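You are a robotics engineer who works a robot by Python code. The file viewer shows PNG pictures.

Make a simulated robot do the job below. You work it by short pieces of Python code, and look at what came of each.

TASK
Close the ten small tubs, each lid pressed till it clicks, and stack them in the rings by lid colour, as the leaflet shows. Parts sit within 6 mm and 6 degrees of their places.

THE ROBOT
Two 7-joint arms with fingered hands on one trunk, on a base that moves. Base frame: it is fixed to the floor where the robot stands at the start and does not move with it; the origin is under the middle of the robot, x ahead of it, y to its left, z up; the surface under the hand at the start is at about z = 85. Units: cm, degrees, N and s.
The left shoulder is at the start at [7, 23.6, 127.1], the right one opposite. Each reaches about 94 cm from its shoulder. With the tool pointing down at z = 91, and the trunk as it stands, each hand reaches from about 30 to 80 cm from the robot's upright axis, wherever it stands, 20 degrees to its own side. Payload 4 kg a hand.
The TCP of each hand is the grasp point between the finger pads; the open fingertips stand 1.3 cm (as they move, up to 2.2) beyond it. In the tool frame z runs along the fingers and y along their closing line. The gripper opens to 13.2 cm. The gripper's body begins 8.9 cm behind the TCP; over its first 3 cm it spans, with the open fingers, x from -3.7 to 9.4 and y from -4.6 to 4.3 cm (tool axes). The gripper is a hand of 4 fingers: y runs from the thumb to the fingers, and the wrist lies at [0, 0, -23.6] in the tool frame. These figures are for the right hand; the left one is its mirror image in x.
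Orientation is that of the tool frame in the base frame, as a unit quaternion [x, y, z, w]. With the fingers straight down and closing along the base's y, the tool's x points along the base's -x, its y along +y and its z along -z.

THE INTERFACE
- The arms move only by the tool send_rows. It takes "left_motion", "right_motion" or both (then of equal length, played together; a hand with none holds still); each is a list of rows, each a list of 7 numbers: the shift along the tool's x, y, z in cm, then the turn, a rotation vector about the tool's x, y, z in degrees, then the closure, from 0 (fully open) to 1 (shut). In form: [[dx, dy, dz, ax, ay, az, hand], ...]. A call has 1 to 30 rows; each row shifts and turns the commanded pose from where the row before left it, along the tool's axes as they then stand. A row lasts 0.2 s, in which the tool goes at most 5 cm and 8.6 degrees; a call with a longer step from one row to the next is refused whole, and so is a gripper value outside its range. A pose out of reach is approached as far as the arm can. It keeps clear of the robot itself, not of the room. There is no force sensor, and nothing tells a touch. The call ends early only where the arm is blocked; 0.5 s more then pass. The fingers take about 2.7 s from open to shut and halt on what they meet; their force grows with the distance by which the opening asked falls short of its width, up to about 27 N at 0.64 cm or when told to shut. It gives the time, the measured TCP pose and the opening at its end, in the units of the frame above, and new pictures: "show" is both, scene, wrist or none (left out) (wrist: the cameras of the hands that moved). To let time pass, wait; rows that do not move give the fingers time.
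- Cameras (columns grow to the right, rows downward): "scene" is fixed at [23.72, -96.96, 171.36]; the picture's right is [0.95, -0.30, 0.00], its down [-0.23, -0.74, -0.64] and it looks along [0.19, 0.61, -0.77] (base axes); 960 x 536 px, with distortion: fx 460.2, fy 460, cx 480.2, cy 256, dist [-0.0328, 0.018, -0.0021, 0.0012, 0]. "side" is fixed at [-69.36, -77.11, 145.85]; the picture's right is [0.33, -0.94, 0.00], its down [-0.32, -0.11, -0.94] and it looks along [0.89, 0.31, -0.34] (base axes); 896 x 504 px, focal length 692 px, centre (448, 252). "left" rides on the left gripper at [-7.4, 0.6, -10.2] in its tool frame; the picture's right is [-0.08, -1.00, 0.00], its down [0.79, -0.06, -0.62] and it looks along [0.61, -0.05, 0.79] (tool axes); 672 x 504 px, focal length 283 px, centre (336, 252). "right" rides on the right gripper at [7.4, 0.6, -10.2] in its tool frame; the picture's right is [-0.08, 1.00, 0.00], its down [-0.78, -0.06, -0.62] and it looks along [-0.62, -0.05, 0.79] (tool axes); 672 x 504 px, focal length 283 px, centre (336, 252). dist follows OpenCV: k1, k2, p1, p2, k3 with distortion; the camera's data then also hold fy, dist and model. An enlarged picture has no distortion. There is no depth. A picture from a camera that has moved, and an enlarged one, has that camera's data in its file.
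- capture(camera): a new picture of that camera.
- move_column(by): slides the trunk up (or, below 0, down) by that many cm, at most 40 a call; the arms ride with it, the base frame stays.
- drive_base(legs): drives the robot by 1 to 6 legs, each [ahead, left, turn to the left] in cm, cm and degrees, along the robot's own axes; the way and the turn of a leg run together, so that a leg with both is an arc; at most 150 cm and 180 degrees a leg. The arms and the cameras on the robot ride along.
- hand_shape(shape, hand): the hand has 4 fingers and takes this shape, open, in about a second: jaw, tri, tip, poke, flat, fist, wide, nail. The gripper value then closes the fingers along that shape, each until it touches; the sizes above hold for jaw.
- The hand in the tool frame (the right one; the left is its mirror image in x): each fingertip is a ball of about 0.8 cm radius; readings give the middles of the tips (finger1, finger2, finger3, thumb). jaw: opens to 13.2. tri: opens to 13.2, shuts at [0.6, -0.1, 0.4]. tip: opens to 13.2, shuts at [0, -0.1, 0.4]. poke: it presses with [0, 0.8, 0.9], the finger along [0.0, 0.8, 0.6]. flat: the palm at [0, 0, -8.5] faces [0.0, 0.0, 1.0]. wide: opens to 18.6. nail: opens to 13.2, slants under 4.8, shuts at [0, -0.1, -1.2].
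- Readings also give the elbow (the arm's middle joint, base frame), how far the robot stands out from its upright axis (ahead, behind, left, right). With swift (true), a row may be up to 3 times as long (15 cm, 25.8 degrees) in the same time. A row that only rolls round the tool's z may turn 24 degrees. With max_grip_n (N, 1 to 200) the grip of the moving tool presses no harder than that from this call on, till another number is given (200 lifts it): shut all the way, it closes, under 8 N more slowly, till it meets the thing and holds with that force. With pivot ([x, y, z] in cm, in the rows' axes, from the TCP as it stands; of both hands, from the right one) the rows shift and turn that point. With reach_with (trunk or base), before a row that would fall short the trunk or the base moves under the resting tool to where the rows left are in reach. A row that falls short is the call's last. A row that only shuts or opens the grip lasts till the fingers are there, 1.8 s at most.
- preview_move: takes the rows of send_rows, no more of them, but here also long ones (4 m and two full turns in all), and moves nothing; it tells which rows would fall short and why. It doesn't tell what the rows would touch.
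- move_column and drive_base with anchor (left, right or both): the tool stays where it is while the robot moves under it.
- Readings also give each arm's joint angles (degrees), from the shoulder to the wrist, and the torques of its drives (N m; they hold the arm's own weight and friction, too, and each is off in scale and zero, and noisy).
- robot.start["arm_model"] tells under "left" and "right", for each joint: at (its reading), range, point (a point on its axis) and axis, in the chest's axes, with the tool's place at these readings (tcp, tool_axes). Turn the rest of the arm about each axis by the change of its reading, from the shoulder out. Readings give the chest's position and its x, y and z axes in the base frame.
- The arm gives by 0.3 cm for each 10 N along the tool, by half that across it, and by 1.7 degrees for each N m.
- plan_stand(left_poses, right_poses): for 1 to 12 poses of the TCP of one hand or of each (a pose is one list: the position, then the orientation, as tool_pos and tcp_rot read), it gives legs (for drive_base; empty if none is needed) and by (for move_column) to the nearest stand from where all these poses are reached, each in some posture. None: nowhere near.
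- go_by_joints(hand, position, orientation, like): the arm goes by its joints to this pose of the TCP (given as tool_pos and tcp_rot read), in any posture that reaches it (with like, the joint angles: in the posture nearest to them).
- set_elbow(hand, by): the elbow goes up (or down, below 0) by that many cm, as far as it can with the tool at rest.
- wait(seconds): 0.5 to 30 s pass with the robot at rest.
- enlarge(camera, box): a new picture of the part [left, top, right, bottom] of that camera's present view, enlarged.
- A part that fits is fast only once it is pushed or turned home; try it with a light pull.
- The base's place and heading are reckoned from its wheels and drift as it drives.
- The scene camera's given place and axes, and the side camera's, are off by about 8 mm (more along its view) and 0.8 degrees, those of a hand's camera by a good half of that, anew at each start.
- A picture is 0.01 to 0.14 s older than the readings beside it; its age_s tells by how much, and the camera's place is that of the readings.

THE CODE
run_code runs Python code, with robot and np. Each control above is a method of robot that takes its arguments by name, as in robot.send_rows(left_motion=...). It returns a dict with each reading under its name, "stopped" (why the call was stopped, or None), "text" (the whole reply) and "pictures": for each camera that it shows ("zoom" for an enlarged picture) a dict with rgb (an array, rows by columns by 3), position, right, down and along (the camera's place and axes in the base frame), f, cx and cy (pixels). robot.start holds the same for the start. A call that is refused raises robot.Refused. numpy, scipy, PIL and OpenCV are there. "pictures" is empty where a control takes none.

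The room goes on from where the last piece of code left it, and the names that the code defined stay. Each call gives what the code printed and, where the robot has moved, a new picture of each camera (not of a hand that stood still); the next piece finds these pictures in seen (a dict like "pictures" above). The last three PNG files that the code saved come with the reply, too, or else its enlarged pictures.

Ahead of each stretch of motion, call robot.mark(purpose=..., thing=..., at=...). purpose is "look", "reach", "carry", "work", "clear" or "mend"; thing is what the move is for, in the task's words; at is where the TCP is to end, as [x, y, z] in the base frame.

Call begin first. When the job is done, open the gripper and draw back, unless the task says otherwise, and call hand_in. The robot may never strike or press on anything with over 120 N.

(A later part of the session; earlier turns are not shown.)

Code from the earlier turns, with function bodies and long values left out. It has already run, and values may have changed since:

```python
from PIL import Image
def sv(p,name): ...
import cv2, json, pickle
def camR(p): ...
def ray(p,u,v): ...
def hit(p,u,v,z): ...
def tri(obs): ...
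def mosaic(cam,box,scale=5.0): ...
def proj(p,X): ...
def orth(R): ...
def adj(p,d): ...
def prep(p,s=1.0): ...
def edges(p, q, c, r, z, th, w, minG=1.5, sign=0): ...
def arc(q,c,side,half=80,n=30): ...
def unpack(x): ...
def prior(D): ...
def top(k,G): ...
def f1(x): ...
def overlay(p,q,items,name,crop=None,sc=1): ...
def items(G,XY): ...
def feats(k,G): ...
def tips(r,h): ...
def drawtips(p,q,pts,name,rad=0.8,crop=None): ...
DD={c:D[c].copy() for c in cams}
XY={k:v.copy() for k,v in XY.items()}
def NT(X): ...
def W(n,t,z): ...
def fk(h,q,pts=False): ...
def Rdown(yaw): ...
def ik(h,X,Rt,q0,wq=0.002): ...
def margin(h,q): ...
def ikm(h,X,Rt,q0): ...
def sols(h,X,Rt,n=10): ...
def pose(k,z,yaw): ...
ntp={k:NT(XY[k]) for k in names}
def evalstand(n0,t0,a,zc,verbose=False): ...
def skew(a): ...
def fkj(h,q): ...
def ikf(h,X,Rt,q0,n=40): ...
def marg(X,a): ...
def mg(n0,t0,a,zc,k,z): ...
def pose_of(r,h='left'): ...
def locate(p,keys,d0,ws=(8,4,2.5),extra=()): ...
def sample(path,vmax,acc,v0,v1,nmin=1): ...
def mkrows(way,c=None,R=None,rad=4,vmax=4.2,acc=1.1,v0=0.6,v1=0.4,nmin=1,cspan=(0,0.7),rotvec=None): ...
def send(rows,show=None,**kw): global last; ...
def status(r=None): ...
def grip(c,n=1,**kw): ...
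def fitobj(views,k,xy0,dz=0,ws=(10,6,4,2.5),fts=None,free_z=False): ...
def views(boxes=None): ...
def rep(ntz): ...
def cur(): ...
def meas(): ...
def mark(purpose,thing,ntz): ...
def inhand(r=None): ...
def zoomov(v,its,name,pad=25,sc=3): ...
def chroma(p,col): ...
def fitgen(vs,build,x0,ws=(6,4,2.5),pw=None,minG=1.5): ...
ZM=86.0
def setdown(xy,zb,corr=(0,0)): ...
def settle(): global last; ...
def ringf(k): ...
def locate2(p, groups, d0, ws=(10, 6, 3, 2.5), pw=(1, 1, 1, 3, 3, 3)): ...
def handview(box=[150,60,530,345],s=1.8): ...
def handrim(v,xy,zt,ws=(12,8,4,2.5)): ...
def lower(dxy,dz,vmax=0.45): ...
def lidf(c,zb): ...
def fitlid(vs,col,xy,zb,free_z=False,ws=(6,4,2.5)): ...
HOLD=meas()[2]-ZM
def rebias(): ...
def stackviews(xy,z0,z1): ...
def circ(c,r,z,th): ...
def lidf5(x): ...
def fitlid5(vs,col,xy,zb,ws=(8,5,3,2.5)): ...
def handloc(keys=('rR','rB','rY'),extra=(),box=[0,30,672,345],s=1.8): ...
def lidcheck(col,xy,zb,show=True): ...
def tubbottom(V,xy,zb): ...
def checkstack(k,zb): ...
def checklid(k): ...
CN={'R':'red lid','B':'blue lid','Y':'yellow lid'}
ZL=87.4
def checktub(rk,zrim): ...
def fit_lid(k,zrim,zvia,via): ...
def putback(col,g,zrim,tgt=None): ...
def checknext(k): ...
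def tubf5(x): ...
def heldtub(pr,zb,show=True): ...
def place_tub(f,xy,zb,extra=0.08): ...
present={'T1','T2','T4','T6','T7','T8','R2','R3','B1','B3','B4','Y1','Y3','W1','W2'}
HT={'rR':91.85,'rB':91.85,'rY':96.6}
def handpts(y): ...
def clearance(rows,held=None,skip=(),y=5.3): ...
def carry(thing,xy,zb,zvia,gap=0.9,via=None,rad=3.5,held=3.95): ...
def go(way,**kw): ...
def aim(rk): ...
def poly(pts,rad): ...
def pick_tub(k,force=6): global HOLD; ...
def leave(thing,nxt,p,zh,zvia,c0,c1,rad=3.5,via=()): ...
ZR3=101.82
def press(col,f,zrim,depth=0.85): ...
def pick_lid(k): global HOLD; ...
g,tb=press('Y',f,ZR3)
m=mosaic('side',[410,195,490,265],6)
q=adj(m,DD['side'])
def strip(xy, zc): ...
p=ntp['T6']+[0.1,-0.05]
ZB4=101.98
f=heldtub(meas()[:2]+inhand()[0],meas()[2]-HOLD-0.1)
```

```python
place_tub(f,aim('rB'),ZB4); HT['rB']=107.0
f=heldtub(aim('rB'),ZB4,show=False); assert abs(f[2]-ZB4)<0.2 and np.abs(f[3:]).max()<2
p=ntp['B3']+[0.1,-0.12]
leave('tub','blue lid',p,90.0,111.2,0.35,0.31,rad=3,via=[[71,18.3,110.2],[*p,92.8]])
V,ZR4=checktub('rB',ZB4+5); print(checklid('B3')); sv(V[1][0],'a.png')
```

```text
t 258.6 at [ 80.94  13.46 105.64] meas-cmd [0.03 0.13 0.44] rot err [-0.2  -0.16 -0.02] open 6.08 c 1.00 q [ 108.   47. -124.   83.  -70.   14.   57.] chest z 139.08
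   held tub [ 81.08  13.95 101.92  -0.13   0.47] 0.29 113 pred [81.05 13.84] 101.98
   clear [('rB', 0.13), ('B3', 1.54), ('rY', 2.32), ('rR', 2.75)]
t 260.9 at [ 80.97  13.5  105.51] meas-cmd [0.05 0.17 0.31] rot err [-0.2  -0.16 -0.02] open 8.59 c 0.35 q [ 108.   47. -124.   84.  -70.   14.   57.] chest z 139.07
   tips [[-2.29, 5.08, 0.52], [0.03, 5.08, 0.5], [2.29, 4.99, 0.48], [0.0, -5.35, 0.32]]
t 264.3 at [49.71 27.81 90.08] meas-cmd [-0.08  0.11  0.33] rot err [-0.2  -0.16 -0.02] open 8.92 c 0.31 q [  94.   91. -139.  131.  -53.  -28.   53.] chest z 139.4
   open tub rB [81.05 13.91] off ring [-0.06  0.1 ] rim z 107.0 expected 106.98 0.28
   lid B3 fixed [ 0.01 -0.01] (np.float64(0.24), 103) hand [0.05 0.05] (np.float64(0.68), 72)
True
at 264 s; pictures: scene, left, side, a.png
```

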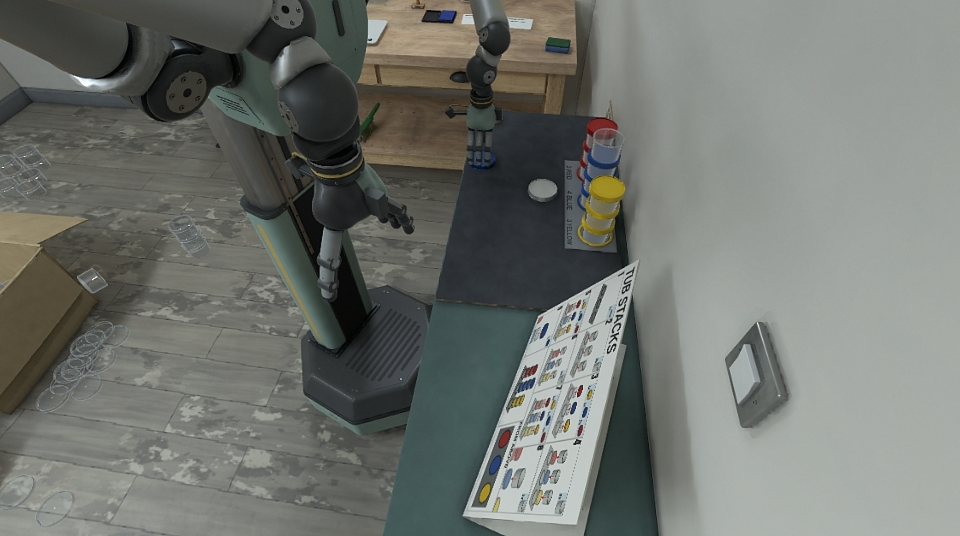

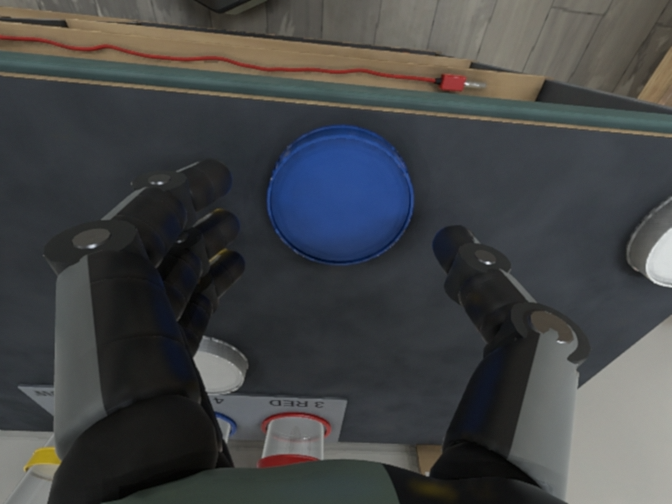

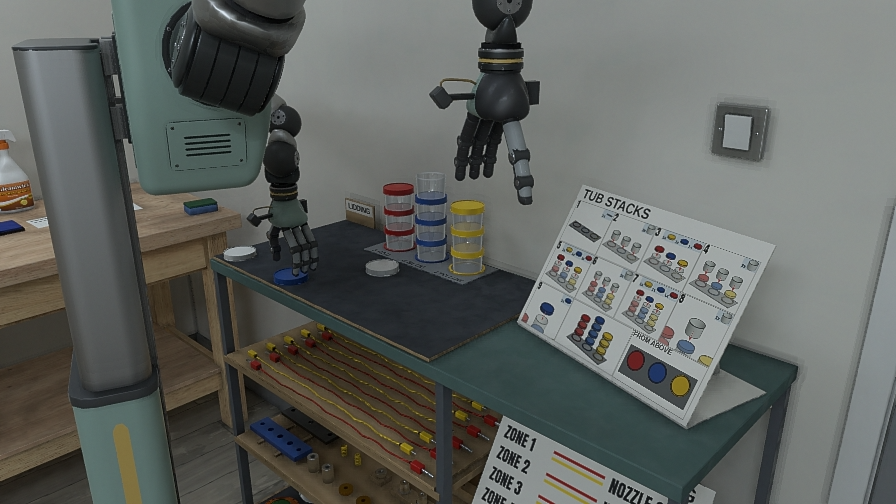

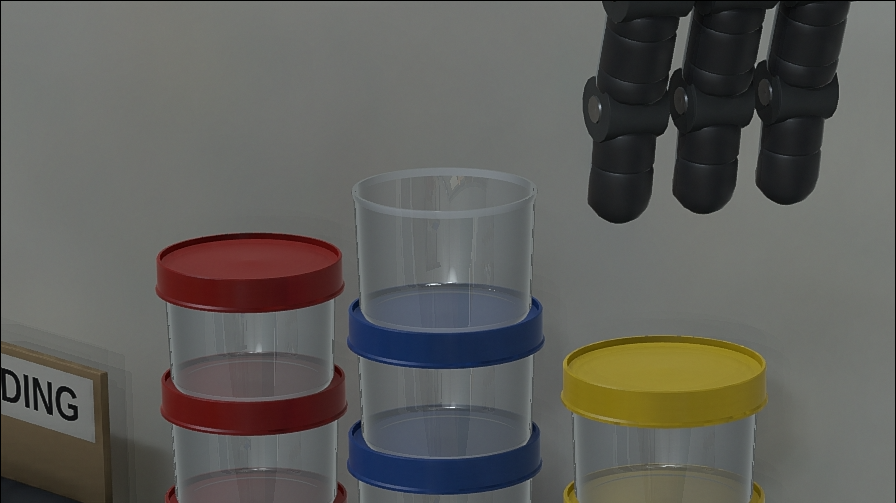

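```python
ZR4=107.0
pick_lid('B3')
f=fit_lid('B3',ZR4,109.9,[90.5,[71,18.5,109.9]])
g,tb=press('B',f,ZR4,depth=0.9)
```

```text
t 265.2 at [49.68 27.8  87.47] meas-cmd [-0.15  0.12  0.29] rot err [-0.2  -0.16 -0.02] open 8.92 c 0.31 q [  90.   87. -141.  127.  -45.  -28.   51.] chest z 139.4
t 266.5 at [49.7  27.79 87.51] meas-cmd [-0.14  0.11  0.33] rot err [-0.2  -0.16 -0.02] open 7.2 c 1.00 q [  90.   87. -141.  128.  -45.  -28.   51.] chest z 139.4
   tips [[-2.37, 3.94, 0.52], [-0.01, 4.7, 0.5], [2.28, 3.94, 0.56], [-0.01, -4.99, 0.34]]
   clear [('rB', 0.85), ('rY', 6.18), ('rR', 6.26), ('W2', 10.27)]
t 270.0 at [ 81.01  13.73 109.2 ] meas-cmd [-0.02  0.11  0.19] rot err [-0.2  -0.16 -0.02] open 6.88 c 1.00 q [ 111.   48. -123.   84.  -74.   16.   56.] chest z 139.45
   held at [80.99 13.9 ] target [81.05 13.91] bottom 107.79 r 3.73
   lid (array([ 81.16,  13.93, 107.85,   0.3 ,  -0.36]), np.float64(0.28), 83)
   rim below [-0.18 -0.09] 0.52 63
t 271.7 at [ 80.92  13.74 107.34] meas-cmd [0.04 0.03 1.08] rot err [-0.15 -0.38 -0.13] open 6.88 c 1.00 q [ 110.   48. -125.   84.  -71.   15.   57.] chest z 139.32
   lid (array([ 81.01,  13.99, 105.79,   0.35,  -0.41]), np.float64(0.26), 82)
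   seat -0.21 torques [16.42, -1.36, 7.24, -2.22, 0.02, 0.29, 0.06]
t 272.9 at [ 80.93  13.81 108.02] meas-cmd [0.01 0.2  0.21] rot err [-0.11 -0.02 -0.02] open 6.9 c 1.00 q [ 111.   48. -124.   84.  -72.   15.   57.] chest z 139.43
   lid (array([ 81.05,  14.02, 106.57,   0.14,  -0.57]), np.float64(0.24), 84)
   pulled by 0.57 tub bottom rose 0.55 (np.float64(0.26), 75)
at 273 s; pictures: scene, left, side, a.png
```

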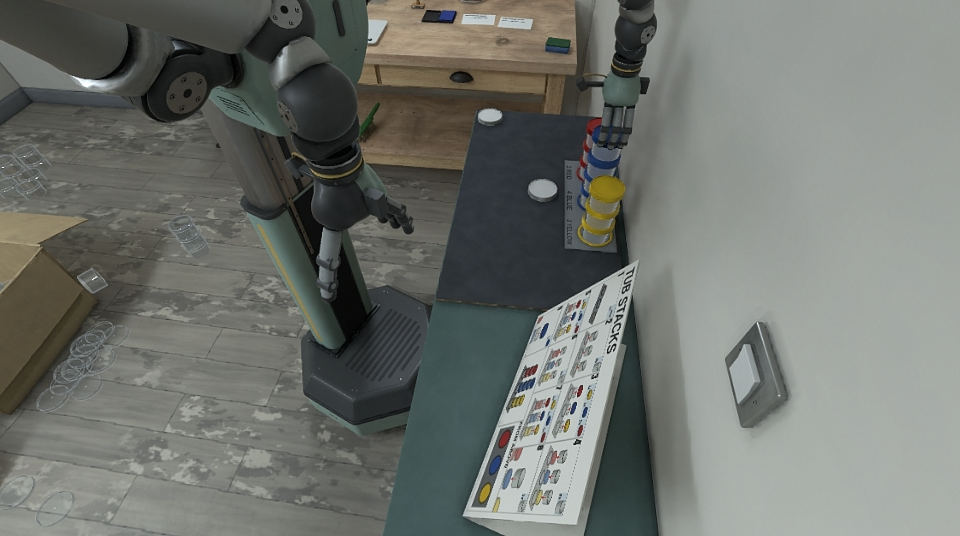

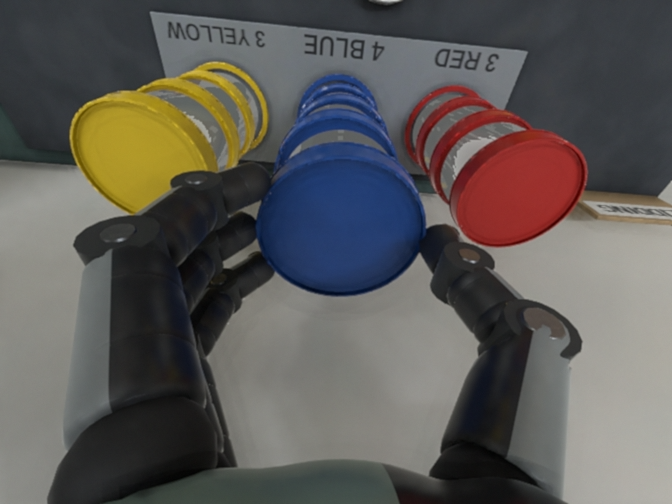

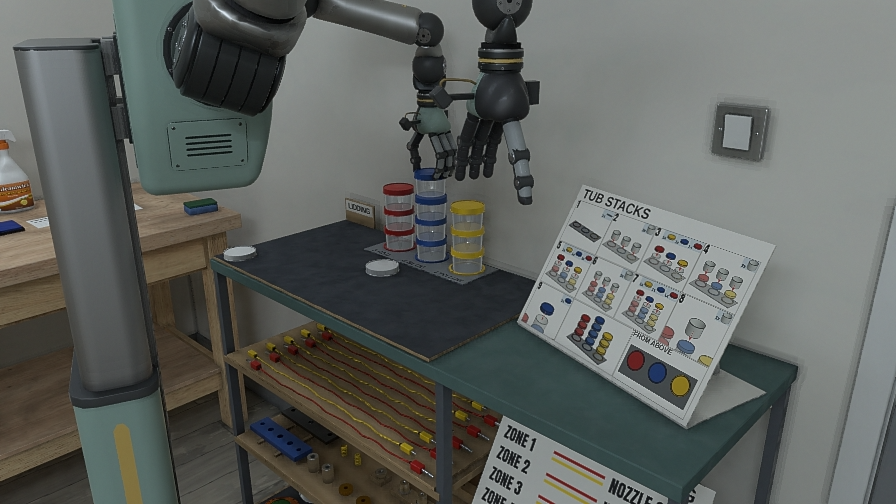

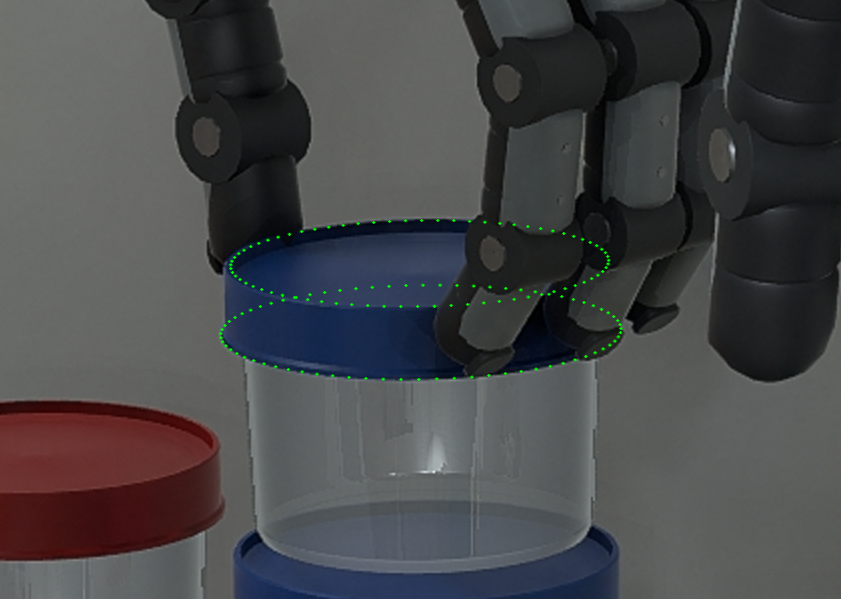

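```python
putback('B',g,ZR4,aim('rB')); HT['rB']=107.4
a=cur(); mark('clear','closed tub',[64,12,112]); grip(0.28)
go([[a[0],a[1],112],[64,12,112]],rad=3,c=0.0,cspan=(0.1,0.9))
V=views({'scene':[555,105,645,260],'side':[365,160,500,290]})
for rk,n in (('rR',3),('rB',4),('rY',3)):
    for i in range(n):
        zb=90.46+5.175*i
        vs=[(chroma(p,rk[1]),q) for p,q in V]
        y,e,m_=fitgen(vs,lidf5,np.r_[XY[rk],zb,0,0],ws=(6,4,2.5),pw=[0,0,0,1,1],minG=2)
        print(rk,i+1,'off',NT(y[:2])-ntp[rk],'z',round(y[2],2),round(y[2]-zb,2),'tilt',NT(y[3:5]),round(e,2),m_)
for k in ('W1','W2'):
    y,e=fitobj(stackviews(ntp[k],86,88),k,XY[k],ws=(6,3)); print(k,NT(y[:2]-XY[k]),round(e,2))
sv(V[0][0],'a.png'); sv(V[1][0],'b.png')
```

```text
t 273.8 at [ 81.01  13.65 107.4 ] meas-cmd [0.1  0.2  0.26] rot err [ 0.    0.   -0.02] open 6.9 c 1.00 q [ 110.   48. -124.   84.  -72.   15.   57.] chest z 139.43
t 275.4 at [ 81.01  13.64 107.42] meas-cmd [0.09 0.19 0.28] rot err [ 0.    0.   -0.02] open 9.5 c 0.28 q [ 110.   48. -124.   84.  -72.   15.   57.] chest z 139.43
   tips [[-2.35, 5.45, 0.48], [-0.05, 5.54, 0.43], [2.27, 5.5, 0.49], [-0.05, -5.72, 0.43]]
t 277.6 at [ 63.8   12.09 112.13] meas-cmd [-0.13  0.19  0.38] rot err [ 0.02 -0.11 -0.02] open 13.18 c 0.00 q [ 123.   59. -122.  126.  -78.   11.   85.] chest z 139.44
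rR 1 off [-0.05  0.09] z 90.47 0.01 tilt [0.45 0.21] 0.25 84
rR 2 off [-0.04  0.06] z 95.65 0.02 tilt [0.44 0.16] 0.24 85
rR 3 off [0.01 0.16] z 100.79 -0.02 tilt [ 0.03 -0.29] 0.24 126
rB 1 off [-0.06  0.2 ] z 90.48 0.02 tilt [0.35 0.28] 0.28 95
rB 2 off [-0.09  0.2 ] z 95.65 0.01 tilt [0.45 0.12] 0.25 92
rB 3 off [-0.16 -0.01] z 100.82 0.01 tilt [0.23 0.19] 0.27 111
rB 4 off [-0.09 -0.  ] z 105.97 -0.02 tilt [-0.02  0.02] 0.25 147
rY 1 off [-0.02 -0.16] z 90.49 0.03 tilt [0.46 0.33] 0.43 114
rY 2 off [-0.04 -0.11] z 95.66 0.03 tilt [0.45 0.22] 0.29 114
rY 3 off [-0.04 -0.06] z 100.8 -0.01 tilt [0.07 0.06] 0.25 143
W1 [-0.    0.01] 0.24
W2 [ 0.03 -0.03] 0.69
at 278 s; pictures: scene, left, side, a.png, b.png
```

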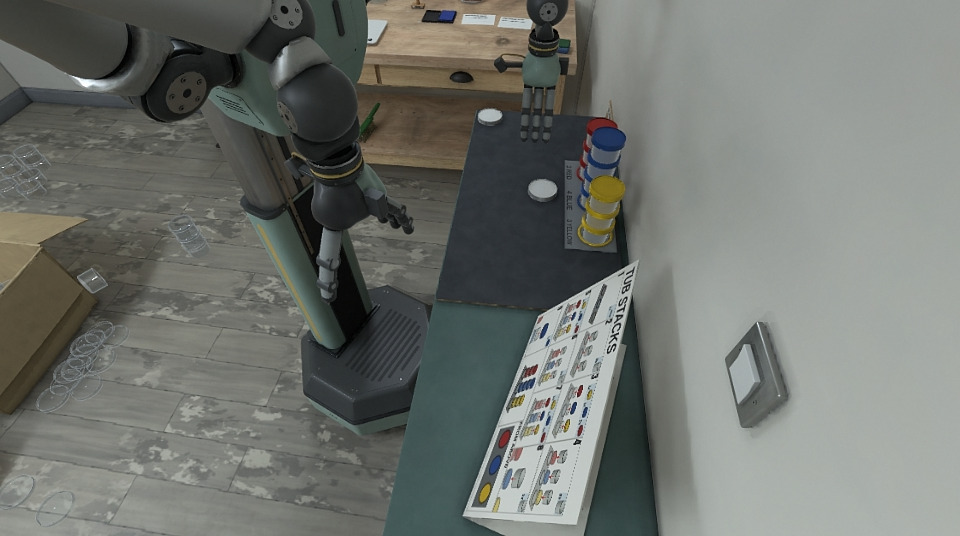

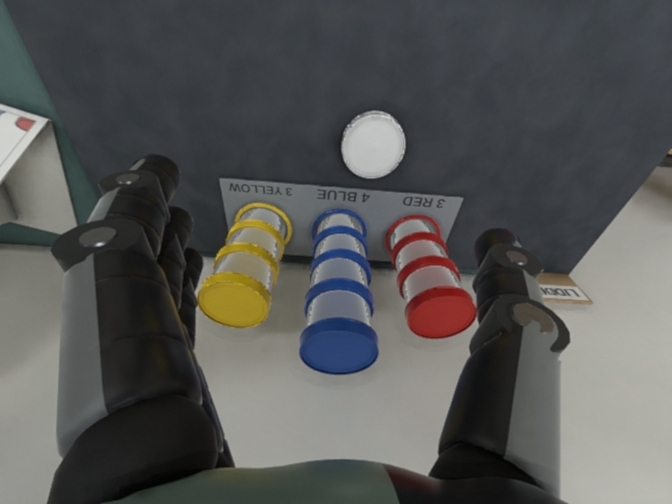

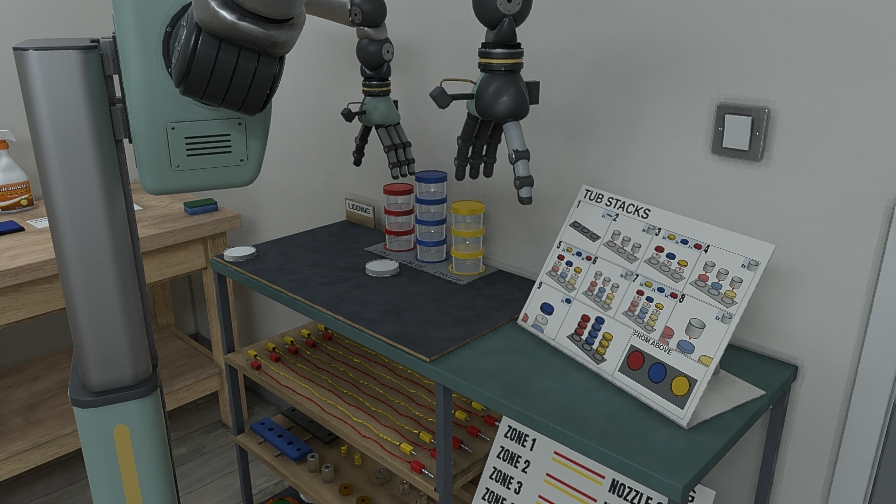

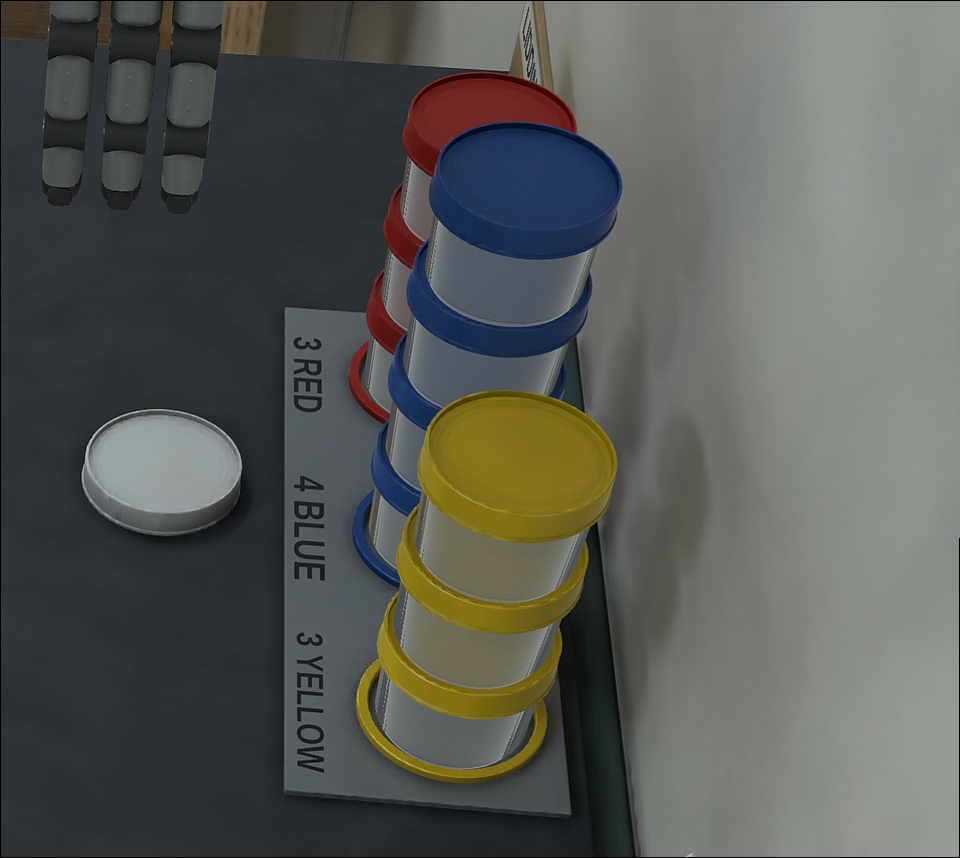

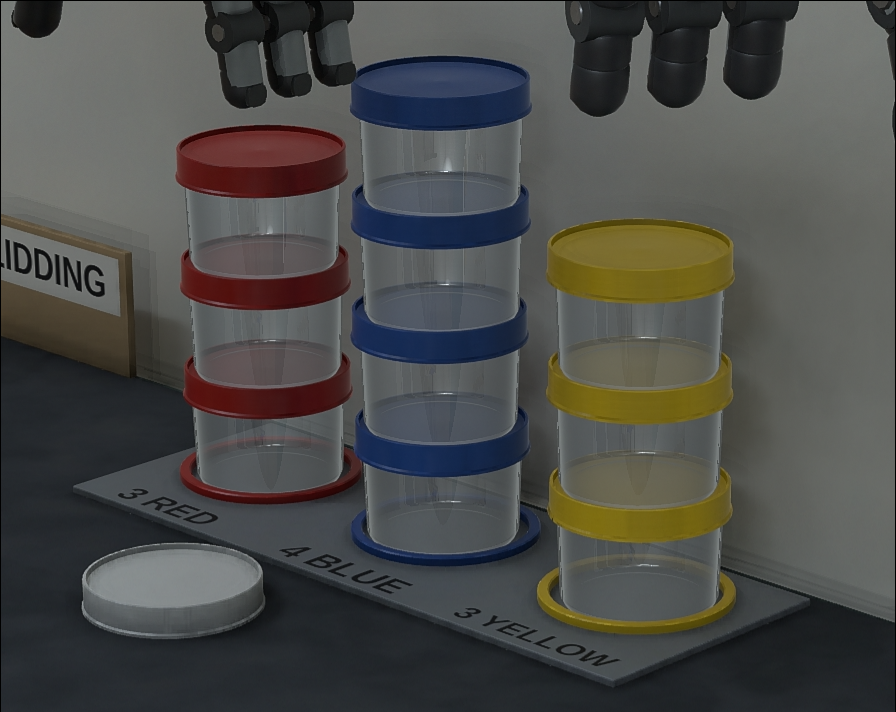

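Request:
hand_in()

```text
Handed in.
```

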